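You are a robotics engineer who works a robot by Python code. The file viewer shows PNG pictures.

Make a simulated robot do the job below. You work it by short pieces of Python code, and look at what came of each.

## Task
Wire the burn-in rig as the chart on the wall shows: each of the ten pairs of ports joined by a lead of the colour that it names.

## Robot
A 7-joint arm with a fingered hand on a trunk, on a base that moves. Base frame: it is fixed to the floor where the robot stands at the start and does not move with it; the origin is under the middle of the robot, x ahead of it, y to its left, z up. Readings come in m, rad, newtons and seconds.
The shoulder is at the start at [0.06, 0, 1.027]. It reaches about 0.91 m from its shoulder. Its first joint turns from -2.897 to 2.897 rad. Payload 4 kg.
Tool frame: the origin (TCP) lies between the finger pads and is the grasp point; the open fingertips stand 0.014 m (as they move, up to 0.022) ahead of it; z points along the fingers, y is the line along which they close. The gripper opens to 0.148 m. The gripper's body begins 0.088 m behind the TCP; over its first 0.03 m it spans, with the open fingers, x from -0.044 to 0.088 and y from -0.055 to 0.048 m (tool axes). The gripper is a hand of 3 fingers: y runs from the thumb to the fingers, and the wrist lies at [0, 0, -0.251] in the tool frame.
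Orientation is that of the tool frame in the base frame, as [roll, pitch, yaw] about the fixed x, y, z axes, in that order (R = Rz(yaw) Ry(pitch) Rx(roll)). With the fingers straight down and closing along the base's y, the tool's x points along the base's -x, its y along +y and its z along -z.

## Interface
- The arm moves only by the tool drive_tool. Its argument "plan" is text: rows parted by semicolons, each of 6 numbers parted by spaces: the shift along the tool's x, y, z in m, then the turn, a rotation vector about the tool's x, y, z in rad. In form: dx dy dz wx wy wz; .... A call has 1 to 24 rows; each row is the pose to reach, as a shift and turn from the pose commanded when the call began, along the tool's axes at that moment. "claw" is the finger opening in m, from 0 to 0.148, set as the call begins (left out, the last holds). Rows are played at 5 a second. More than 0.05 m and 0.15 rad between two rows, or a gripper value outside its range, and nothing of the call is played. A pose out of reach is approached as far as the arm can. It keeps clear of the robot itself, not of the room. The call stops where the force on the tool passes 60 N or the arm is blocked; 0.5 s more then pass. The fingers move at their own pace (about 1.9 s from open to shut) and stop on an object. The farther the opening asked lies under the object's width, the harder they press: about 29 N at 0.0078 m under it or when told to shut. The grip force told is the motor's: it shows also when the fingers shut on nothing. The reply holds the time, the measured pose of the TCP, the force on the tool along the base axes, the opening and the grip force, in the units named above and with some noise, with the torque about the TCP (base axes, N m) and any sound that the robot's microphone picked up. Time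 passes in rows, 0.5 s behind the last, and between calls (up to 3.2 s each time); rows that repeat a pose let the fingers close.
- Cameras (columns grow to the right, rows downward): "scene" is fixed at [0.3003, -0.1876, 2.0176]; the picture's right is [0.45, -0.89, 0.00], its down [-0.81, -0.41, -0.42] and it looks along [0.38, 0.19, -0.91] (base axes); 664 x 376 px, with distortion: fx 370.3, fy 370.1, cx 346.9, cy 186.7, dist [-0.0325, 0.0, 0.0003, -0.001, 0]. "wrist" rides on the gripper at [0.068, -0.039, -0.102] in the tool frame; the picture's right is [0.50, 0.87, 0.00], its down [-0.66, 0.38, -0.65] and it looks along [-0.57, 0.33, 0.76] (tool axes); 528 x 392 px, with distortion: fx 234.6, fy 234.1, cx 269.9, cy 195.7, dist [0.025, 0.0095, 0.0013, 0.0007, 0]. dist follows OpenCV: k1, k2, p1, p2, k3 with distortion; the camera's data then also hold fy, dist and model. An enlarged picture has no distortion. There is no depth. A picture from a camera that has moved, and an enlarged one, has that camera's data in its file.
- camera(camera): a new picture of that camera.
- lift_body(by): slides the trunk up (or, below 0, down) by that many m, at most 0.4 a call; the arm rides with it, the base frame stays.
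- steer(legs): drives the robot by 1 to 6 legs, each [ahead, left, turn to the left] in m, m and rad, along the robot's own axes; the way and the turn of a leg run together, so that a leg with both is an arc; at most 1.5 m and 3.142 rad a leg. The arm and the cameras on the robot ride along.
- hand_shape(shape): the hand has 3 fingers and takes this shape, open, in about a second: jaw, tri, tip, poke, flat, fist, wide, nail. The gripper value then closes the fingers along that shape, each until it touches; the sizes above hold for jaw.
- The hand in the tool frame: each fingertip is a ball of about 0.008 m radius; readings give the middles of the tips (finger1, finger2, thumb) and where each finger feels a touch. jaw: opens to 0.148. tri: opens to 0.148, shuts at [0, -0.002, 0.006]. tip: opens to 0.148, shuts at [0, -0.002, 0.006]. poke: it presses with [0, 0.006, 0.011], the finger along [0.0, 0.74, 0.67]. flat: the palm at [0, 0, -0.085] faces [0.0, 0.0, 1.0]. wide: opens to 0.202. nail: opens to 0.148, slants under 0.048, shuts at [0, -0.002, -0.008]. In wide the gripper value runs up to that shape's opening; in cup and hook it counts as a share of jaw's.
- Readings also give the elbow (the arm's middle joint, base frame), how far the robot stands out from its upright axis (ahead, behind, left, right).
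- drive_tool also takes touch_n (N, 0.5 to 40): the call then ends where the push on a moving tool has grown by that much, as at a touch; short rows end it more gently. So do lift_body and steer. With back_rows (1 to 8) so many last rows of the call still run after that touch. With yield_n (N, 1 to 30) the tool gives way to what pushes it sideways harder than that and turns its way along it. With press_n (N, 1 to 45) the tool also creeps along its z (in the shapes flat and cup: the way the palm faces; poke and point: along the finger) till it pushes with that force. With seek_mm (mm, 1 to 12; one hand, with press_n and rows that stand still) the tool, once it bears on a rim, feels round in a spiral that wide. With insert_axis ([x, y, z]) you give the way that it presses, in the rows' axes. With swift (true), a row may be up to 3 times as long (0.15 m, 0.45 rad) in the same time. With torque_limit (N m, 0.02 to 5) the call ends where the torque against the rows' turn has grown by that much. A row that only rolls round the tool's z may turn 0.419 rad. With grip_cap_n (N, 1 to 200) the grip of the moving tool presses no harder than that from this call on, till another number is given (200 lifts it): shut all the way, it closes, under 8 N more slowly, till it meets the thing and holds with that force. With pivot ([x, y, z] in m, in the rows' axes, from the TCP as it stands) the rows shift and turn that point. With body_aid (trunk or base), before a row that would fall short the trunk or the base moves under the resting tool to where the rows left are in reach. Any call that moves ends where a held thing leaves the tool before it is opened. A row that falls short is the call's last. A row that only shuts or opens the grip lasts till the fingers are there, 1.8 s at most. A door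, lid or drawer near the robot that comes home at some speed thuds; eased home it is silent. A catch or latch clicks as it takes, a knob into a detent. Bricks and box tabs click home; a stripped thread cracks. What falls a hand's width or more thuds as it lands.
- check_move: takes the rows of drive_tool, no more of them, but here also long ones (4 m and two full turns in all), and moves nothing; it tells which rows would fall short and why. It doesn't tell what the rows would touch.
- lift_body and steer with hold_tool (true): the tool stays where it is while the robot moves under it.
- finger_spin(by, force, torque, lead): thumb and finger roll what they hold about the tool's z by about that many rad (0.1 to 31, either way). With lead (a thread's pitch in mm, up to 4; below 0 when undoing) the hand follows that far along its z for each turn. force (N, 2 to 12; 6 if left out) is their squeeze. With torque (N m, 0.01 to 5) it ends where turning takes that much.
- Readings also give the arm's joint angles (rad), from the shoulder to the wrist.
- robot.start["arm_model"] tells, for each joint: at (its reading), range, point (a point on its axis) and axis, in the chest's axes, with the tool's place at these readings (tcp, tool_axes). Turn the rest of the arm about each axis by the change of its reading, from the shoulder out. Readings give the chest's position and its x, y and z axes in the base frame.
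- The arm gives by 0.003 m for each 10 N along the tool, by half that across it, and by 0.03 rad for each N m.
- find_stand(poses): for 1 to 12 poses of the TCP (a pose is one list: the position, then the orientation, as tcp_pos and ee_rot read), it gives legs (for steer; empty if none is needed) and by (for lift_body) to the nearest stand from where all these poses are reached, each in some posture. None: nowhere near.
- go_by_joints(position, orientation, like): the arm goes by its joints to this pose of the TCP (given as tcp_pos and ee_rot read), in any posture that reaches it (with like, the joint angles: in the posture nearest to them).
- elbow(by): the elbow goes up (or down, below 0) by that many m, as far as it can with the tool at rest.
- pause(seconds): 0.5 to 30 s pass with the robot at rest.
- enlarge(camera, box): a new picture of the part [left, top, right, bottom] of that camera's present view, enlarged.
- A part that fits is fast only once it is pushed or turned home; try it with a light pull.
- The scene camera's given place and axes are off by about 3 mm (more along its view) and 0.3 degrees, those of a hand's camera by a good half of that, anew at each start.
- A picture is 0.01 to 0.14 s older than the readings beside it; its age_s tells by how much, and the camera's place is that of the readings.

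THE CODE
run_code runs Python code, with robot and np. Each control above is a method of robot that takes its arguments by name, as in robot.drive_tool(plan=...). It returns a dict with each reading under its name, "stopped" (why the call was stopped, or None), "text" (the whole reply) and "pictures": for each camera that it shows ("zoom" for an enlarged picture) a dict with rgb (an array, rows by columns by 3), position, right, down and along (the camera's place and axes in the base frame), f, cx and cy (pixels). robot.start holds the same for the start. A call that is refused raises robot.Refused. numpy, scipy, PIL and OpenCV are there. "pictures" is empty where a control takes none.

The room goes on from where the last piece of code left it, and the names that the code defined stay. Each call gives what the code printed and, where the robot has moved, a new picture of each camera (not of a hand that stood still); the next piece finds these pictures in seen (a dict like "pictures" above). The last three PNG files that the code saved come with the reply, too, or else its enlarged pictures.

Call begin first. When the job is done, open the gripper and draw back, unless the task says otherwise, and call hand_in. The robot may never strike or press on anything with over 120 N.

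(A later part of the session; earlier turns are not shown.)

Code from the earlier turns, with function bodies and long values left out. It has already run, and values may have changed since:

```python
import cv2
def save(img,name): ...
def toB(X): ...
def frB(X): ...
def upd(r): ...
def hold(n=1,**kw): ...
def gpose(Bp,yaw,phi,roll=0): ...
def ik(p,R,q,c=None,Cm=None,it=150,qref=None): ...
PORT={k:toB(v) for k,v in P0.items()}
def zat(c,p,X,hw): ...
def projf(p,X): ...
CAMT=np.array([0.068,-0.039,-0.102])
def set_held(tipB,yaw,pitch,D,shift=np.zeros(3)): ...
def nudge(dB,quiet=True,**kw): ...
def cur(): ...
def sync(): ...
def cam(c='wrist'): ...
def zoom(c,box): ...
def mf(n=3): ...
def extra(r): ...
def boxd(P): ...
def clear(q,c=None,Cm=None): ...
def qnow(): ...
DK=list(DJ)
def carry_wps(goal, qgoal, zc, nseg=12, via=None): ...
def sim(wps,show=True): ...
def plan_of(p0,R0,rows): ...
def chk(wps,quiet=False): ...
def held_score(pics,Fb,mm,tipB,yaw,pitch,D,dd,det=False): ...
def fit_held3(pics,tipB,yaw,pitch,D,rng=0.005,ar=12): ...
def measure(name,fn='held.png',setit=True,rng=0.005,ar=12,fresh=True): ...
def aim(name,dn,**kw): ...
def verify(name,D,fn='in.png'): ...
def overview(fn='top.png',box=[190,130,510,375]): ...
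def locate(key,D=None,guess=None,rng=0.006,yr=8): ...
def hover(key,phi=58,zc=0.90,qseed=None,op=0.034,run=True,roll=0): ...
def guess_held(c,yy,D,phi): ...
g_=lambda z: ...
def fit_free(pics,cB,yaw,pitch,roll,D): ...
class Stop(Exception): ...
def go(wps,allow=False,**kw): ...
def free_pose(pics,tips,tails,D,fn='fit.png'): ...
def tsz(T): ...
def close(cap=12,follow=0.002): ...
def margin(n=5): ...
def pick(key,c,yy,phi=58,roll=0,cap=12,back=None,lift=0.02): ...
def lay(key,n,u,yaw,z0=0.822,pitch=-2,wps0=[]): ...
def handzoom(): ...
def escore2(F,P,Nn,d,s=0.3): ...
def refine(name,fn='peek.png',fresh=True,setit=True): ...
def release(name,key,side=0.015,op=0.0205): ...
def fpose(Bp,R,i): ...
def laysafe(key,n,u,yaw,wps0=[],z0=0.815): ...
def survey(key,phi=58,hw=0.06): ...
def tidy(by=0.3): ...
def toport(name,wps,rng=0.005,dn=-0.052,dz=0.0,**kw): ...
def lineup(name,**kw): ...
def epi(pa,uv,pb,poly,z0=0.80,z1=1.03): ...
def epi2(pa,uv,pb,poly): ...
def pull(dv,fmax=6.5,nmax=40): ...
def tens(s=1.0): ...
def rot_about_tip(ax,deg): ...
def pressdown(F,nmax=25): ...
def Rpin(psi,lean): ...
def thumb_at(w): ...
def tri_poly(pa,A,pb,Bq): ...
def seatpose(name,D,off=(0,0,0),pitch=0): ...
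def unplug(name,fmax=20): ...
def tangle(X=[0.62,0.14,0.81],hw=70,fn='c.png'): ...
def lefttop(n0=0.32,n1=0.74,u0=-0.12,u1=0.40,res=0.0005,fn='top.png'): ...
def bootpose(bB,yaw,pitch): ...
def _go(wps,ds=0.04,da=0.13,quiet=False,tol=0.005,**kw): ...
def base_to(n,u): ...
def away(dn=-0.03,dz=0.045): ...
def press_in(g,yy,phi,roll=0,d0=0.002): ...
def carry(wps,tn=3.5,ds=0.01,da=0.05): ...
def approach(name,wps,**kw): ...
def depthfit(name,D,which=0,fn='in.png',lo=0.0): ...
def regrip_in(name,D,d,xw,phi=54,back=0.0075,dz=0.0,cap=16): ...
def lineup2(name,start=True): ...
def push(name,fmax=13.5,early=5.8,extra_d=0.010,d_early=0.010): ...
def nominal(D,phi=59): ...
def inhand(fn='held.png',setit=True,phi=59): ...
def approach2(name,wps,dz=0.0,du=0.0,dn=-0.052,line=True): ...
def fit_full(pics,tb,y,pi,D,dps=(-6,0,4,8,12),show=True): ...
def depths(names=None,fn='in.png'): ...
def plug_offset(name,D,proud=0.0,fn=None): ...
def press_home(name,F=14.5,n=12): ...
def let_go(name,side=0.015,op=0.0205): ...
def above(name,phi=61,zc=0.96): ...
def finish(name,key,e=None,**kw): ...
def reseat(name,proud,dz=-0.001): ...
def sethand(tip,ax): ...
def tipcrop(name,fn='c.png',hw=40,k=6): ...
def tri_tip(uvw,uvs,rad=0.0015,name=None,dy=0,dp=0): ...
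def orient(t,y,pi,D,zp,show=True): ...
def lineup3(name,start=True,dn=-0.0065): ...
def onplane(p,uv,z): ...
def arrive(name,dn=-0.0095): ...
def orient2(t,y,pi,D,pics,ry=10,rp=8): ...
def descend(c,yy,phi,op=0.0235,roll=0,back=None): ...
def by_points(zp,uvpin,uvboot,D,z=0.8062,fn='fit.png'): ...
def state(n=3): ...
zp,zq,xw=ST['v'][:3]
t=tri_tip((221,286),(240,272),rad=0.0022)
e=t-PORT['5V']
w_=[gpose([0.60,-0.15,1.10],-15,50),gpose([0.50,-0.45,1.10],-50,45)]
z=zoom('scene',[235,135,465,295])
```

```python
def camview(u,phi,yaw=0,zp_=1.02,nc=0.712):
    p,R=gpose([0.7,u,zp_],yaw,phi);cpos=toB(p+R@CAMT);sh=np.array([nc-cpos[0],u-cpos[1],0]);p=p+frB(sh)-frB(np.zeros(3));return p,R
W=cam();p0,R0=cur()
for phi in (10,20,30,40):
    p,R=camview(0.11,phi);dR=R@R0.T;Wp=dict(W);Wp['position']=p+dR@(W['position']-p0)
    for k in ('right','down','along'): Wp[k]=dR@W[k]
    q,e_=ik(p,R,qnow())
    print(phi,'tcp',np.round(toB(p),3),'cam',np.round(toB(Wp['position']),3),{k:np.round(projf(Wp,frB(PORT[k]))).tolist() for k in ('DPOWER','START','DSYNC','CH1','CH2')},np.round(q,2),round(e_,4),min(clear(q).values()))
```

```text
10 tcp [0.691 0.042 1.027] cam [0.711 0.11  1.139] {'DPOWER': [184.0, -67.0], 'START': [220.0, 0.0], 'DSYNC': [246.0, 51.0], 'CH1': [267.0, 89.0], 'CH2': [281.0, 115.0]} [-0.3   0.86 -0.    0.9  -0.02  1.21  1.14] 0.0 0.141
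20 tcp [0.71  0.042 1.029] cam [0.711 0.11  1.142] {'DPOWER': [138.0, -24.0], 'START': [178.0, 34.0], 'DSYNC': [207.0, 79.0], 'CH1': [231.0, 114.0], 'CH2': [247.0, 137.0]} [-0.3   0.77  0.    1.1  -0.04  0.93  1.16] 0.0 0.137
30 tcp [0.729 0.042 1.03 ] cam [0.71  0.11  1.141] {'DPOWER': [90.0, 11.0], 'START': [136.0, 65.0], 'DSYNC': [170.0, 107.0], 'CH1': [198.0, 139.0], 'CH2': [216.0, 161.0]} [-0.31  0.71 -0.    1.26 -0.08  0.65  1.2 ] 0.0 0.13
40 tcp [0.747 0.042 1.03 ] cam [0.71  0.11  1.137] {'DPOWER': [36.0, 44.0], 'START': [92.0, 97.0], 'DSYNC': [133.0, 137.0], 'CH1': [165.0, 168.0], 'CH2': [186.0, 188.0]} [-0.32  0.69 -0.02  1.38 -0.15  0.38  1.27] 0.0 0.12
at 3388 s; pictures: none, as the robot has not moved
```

```python
def gapshots(names):
    W=cam();out=[]
    for k in names:
        uv=projf(W,frB(PORT[k]));
        if not(12<uv[0]<516 and 8<uv[1]<380): print(k,'out of view',uv);continue
        z=zat('wrist',W,frB(PORT[k]-[0.008,0,0]),44);N=260;res=0.00014
        uu=PORT[k][1]-(np.arange(N)-N/2)*res;nn=PORT[k][0]-(np.arange(N)-N*0.3)*res
        X=np.stack([*np.meshgrid(nn,uu,indexing='ij'),np.full((N,N),PORT[k][2]+0.003)],-1).reshape(-1,3)
        q=projf(z,np.array([frB(x) for x in X])).reshape(N,N,2).astype(np.float32)
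        im=cv2.remap(np.ascontiguousarray(z['rgb']),q[...,0],q[...,1],cv2.INTER_CUBIC);im=(255*(im/255.)**0.6).astype(np.uint8)
        cv2.putText(im,k,(4,16),cv2.FONT_HERSHEY_SIMPLEX,0.55,(255,0,0),1);cv2.line(im,(8,250),(8+int(0.005/res),250),(255,0,0),2);out.append(im)
    return out
def tile(ims,nc=4):
    ims=list(ims)
    while len(ims)%nc: ims.append(np.zeros_like(ims[0]))
    return np.vstack([np.hstack(ims[i:i+nc]) for i in range(0,len(ims),nc)])
GS=[]
w_=[gpose([0.62,-0.25,1.10],-10,35),camview(0.0,20,zp_=1.06),camview(0.185,20)];assert chk(w_) and sim(w_,False)>0.05
r=go(w_,ds=0.03,da=0.1,touch_n=4);hold(3);GS+=gapshots(['DPOWER','START'])
for u_,nm in ((0.10,['DSYNC','CH1']),(0.01,['CH2','CH3']),(-0.06,['CH4','CH5'])):
    w_=[camview(u_,20)];assert chk(w_);r=go(w_,ds=0.02,touch_n=4,quiet=True);hold(3);GS+=gapshots(nm)
save(tile(GS),'gaps.png')
```

```text
every row is in reach
t=3414 B [0.7083 0.1163 1.0316] F [ 0.2 -0.5 -0.7] w 0.0389 ff 0.1 stop: None
every row is in reach
every row is in reach
every row is in reach
at 3427 s; pictures: scene, wrist, gaps.png
```

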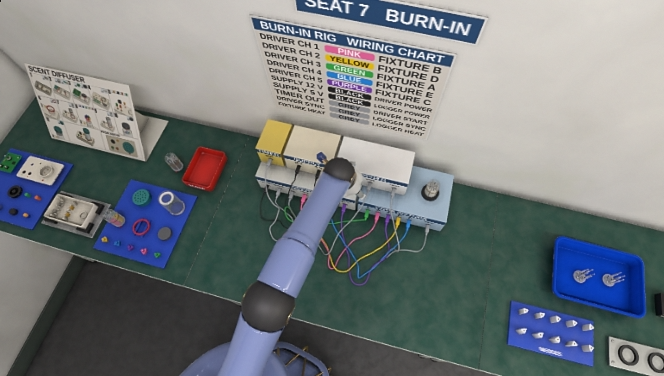

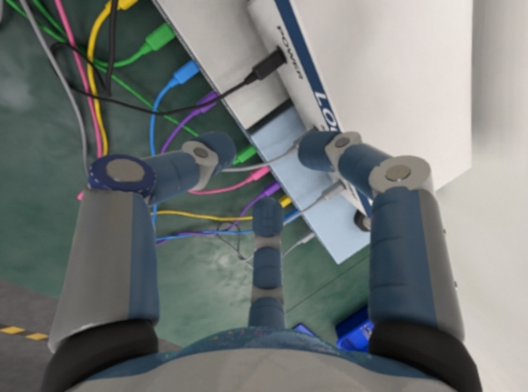

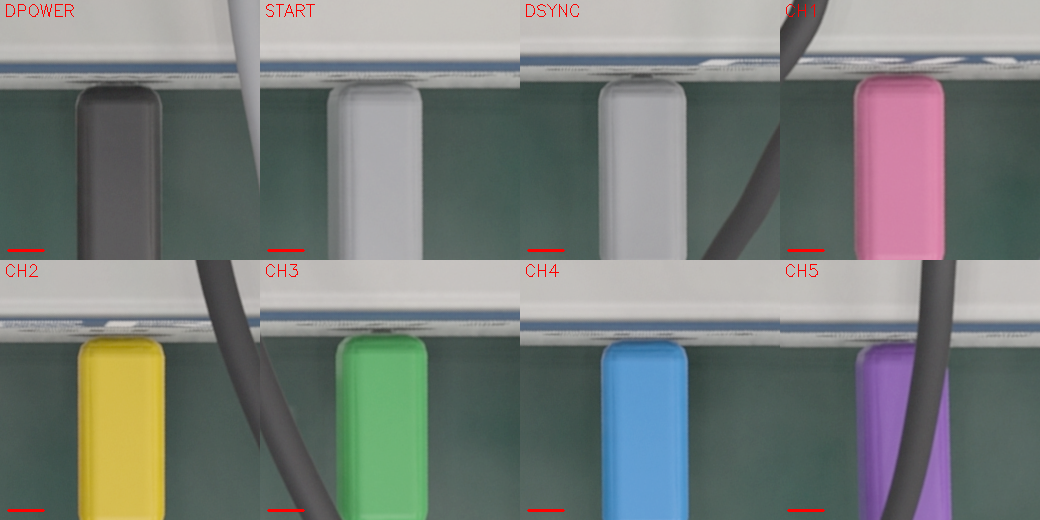

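```python
G2=[]
for u_,nm in ((-0.185,['A','B']),(-0.26,['C','D']),(-0.345,['E','FHEAT'])):
    w_=[camview(u_,20,zp_=1.03,nc=0.710)];assert chk(w_) and sim(w_,False)>0.05;r=go(w_,ds=0.02,touch_n=4,quiet=True);hold(3);G2+=gapshots(nm)
r=nudge([0,0,0.05],ds=0.02)
for u_,nm in ((-0.245,['LHEAT']),(-0.165,['LSYNC']),(-0.085,['LPOWER']),(0.01,['5V']),(0.08,['12V']),(0.18,['OUT'])):
    w_=[camview(u_,15,zp_=1.08,nc=0.770)];assert chk(w_) and sim(w_,False)>0.04;r=go(w_,ds=0.02,touch_n=4,quiet=True);hold(3);G2+=gapshots(nm)
save(tile(G2),'gaps.png')
```

```text
every row is in reach
would fall short: row 1 (row 1: the arm is stretched; short by 0.019 m and 0.0 rad; no clear posture reaches the last pose from here; it does with the base 0.1 m ahead and 0.0 to the left; it does with the tool turned by [-0.017, -0.262, -0.017] rad about the base axes; with body_aid the robot looks for a place from which the rows are in reach)
Traceback (most recent call last):
  File "code325", line 3, in <module>
    w_=[camview(u_,20,zp_=1.03,nc=0.710)];assert chk(w_) and sim(w_,False)>0.05;r=go(w_,ds=0.02,touch_n=4,quiet=True);hold(3);G2+=gapshots(nm)
                                                 ^^^^^^^^^^^^^^^^^^^^^^^^^^^^^^
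AssertionError
at 3433 s; pictures: scene, wrist, 5013_zoom.png, 5014_zoom.png
```

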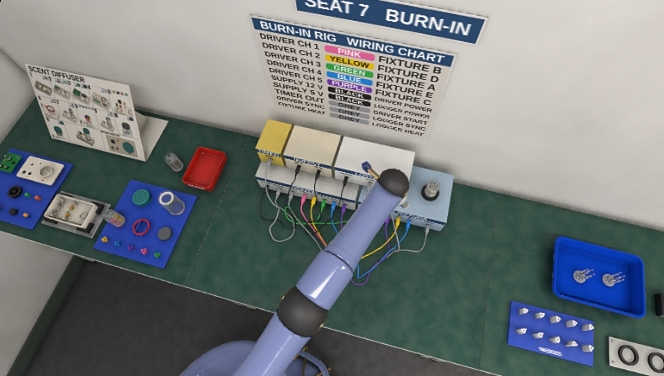

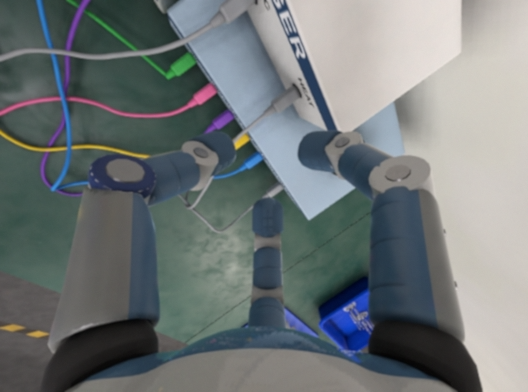

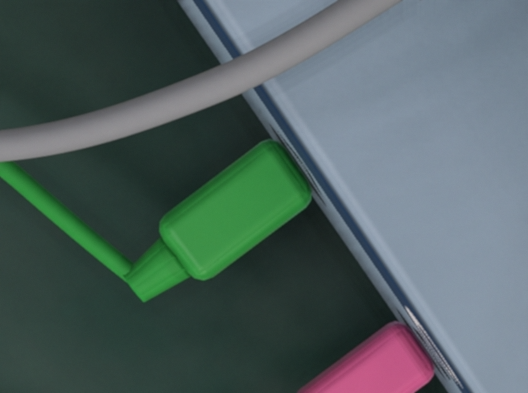

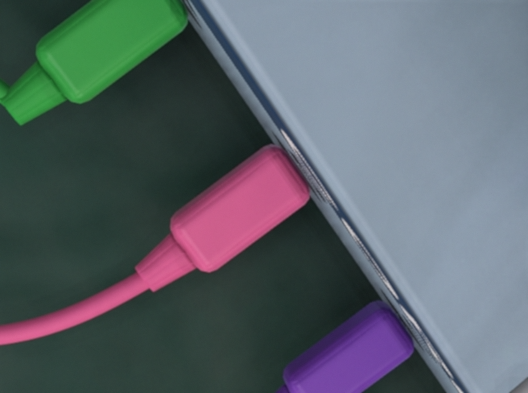

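```python
G2+=gapshots(['C','D','E','FHEAT'])
r=go(camview(-0.185,32,zp_=1.07,nc=0.710),ds=0.02,touch_n=4,quiet=True)
for u_,nm in ((-0.20,['LHEAT','LSYNC']),(-0.09,['LPOWER']),(0.0,['5V']),(0.07,['12V']),(0.17,['OUT'])):
    w_=[camview(u_,35,zp_=1.07,nc=0.768)]
    if not(chk(w_) and sim(w_,False)>0.04): print('skip',nm);continue
    r=go(w_,ds=0.02,touch_n=4,quiet=True);hold(3);G2+=gapshots(nm)
save(tile(G2),'gaps.png')
```

```text
would fall short: row 1 (row 1: the arm is stretched; short by 0.015 m and 0.017 rad; no clear posture reaches the last pose from here; it does with the base 0.1 m ahead and 0.0 to the left; it does with the tool turned by [0.0, -0.262, -0.035] rad about the base axes; with body_aid the robot looks for a place from which the rows are in reach)
skip ['LHEAT', 'LSYNC']
every row is in reach
!! off the commanded pose by [-0.0046  0.      0.0028] 0.0035334515039393975
every row is in reach
!! off the commanded pose by [-0.0045 -0.0007  0.0022] 0.00548104173280417
every row is in reach
every row is in reach
at 3455 s; pictures: scene, wrist, gaps.png
```

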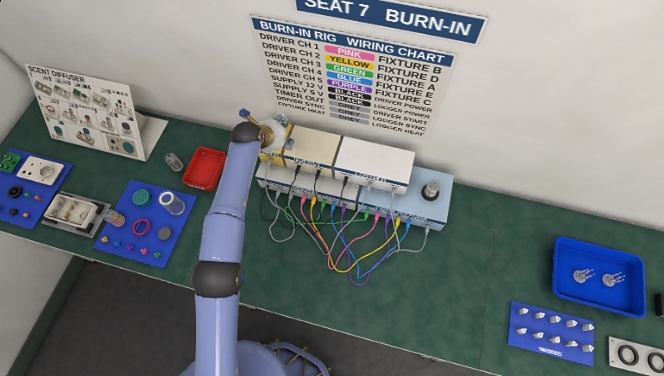

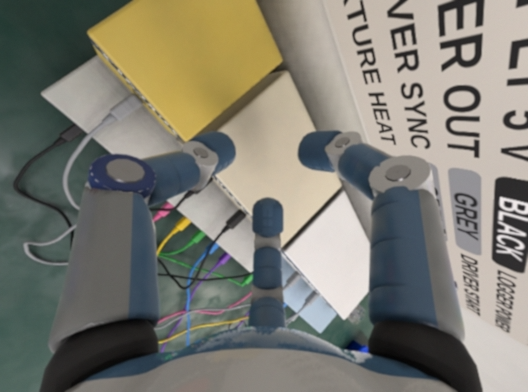

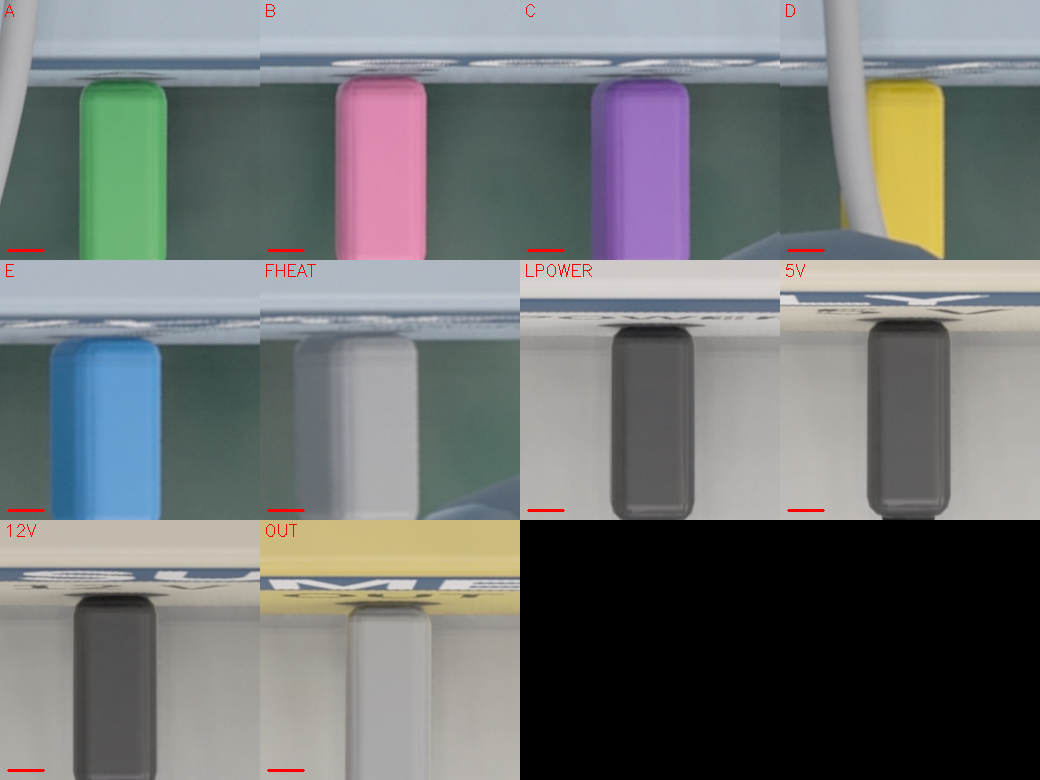

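```python
w_=[camview(-0.10,35,zp_=1.07,nc=0.760)];assert chk(w_) and sim(w_,False)>0.04
r=go(w_,ds=0.02,touch_n=4,quiet=True);hold(3);G3=gapshots(['LSYNC','LHEAT']);save(tile(G3,2),'gaps.png')
w_=[gpose([0.62,-0.15,1.13],-10,40),gpose([0.42,-0.40,1.15],-55,35)];assert chk(w_) and sim(w_,False)>0.04
r=go(w_,ds=0.03,da=0.1,touch_n=5);r=hold(10,claw=0.148);r=upd(robot.pause(seconds=10));print(r['width'],r.get('touch'),extra(r))
S1=robot.camera(camera='scene')['pictures']['scene']['rgb'];S0=robot.start['pictures']['scene']['rgb']
a,b=[cv2.GaussianBlur(x.astype(np.float32),(0,0),1.0) for x in (S0,S1)];b*=a.mean((0,1))/b.mean((0,1));df=np.clip(np.abs(a-b).max(2)*4,0,255).astype(np.uint8)
save(np.vstack([np.hstack([S0,S1]),np.hstack([np.dstack([df]*3),np.zeros_like(S0)])]),'c.png')
dd=depths()
```

```text
every row is in reach
every row is in reach
t=3487 B [ 0.4188 -0.4028  1.1605] F [-1.1 -0.2  0.5] w 0.0389 ff 0.0 stop: None
0.1468 None []
DPOWER  k2a  proud -1.5 mm, side -0.2, score 0.82
START   g1b  proud 0.7 mm, side -0.1, score 0.86
DSYNC   g2a  proud 0.7 mm, side -0.7, score 0.85
CH1     pk2  proud 0.1 mm, side -0.6, score 1.00
CH2     ye2  proud 0.2 mm, side -0.5, score 1.00
CH3     gr1  proud 0.3 mm, side -1.3, score 0.99
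CH4     bl2  proud 0.2 mm, side -0.6, score 1.00
CH5     pu2  proud 0.3 mm, side -0.7, score 1.00
A       gr2  proud -0.3 mm, side -0.2, score 0.99
B       pk1  proud -0.2 mm, side -0.3, score 1.00
C       pu1  proud 0.3 mm, side -0.7, score 1.00
D       ye1  proud 0.5 mm, side 0.1, score 1.00
E       bl1  proud 0.5 mm, side 0.5, score 1.00
FHEAT   g3b  proud 0.4 mm, side 0.4, score 0.89
OUT     g1a  proud -1.5 mm, side 0.6, score 0.69
12V     k2b  proud -0.9 mm, side 0.4, score 0.94
5V      k1b  proud -1.6 mm, side -0.1, score 0.91
LPOWER  k1a  proud -1.8 mm, side -0.5, score 0.94
LSYNC   g2b  proud 0.3 mm, side -0.0, score 0.59
LHEAT   g3a  proud -0.5 mm, side 0.0, score 0.58
at 3501 s; pictures: scene, wrist, gaps.png, c.png, in.png
```

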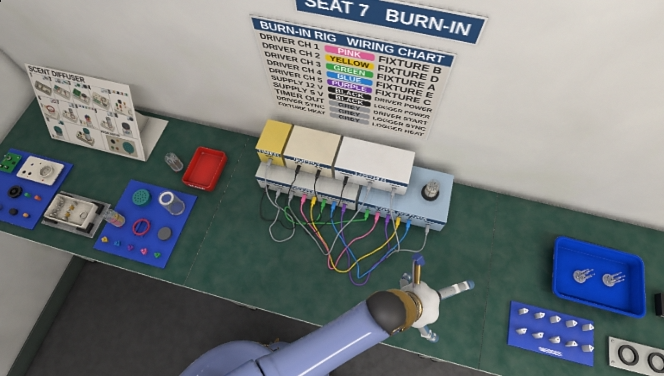

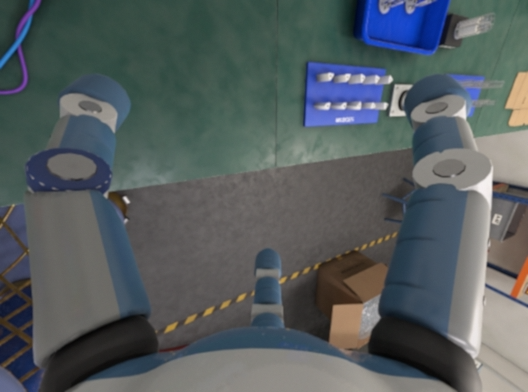

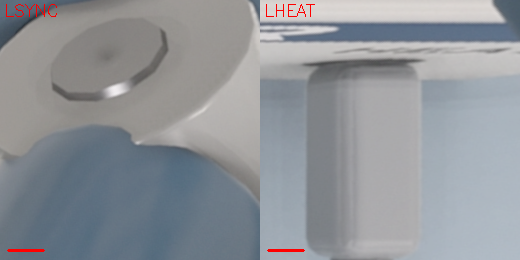

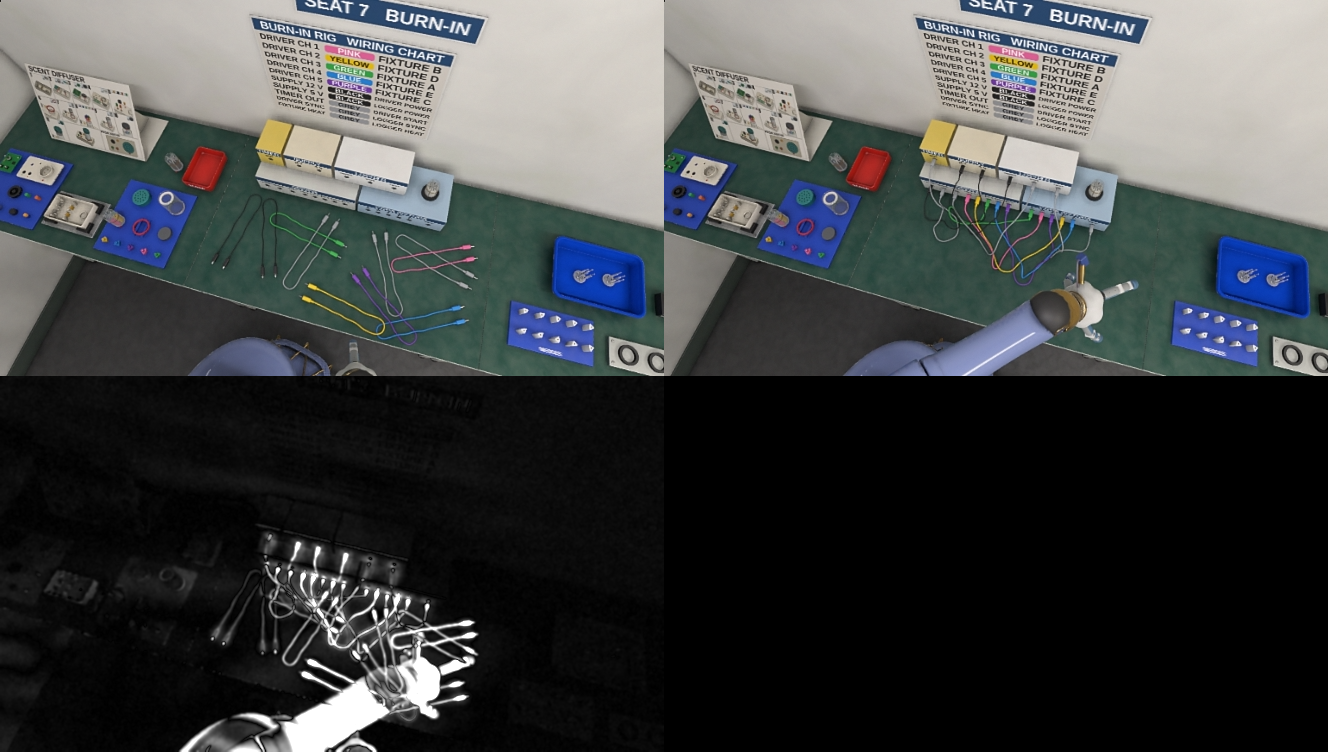

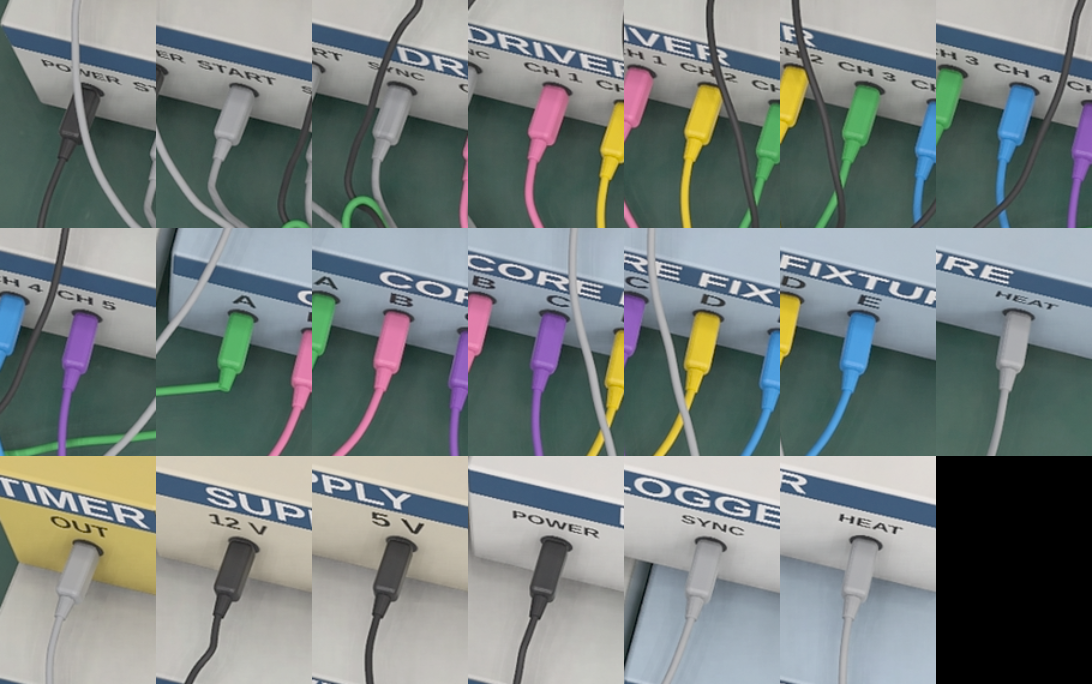

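Request:
hand_in()

```text
Handed in.
```

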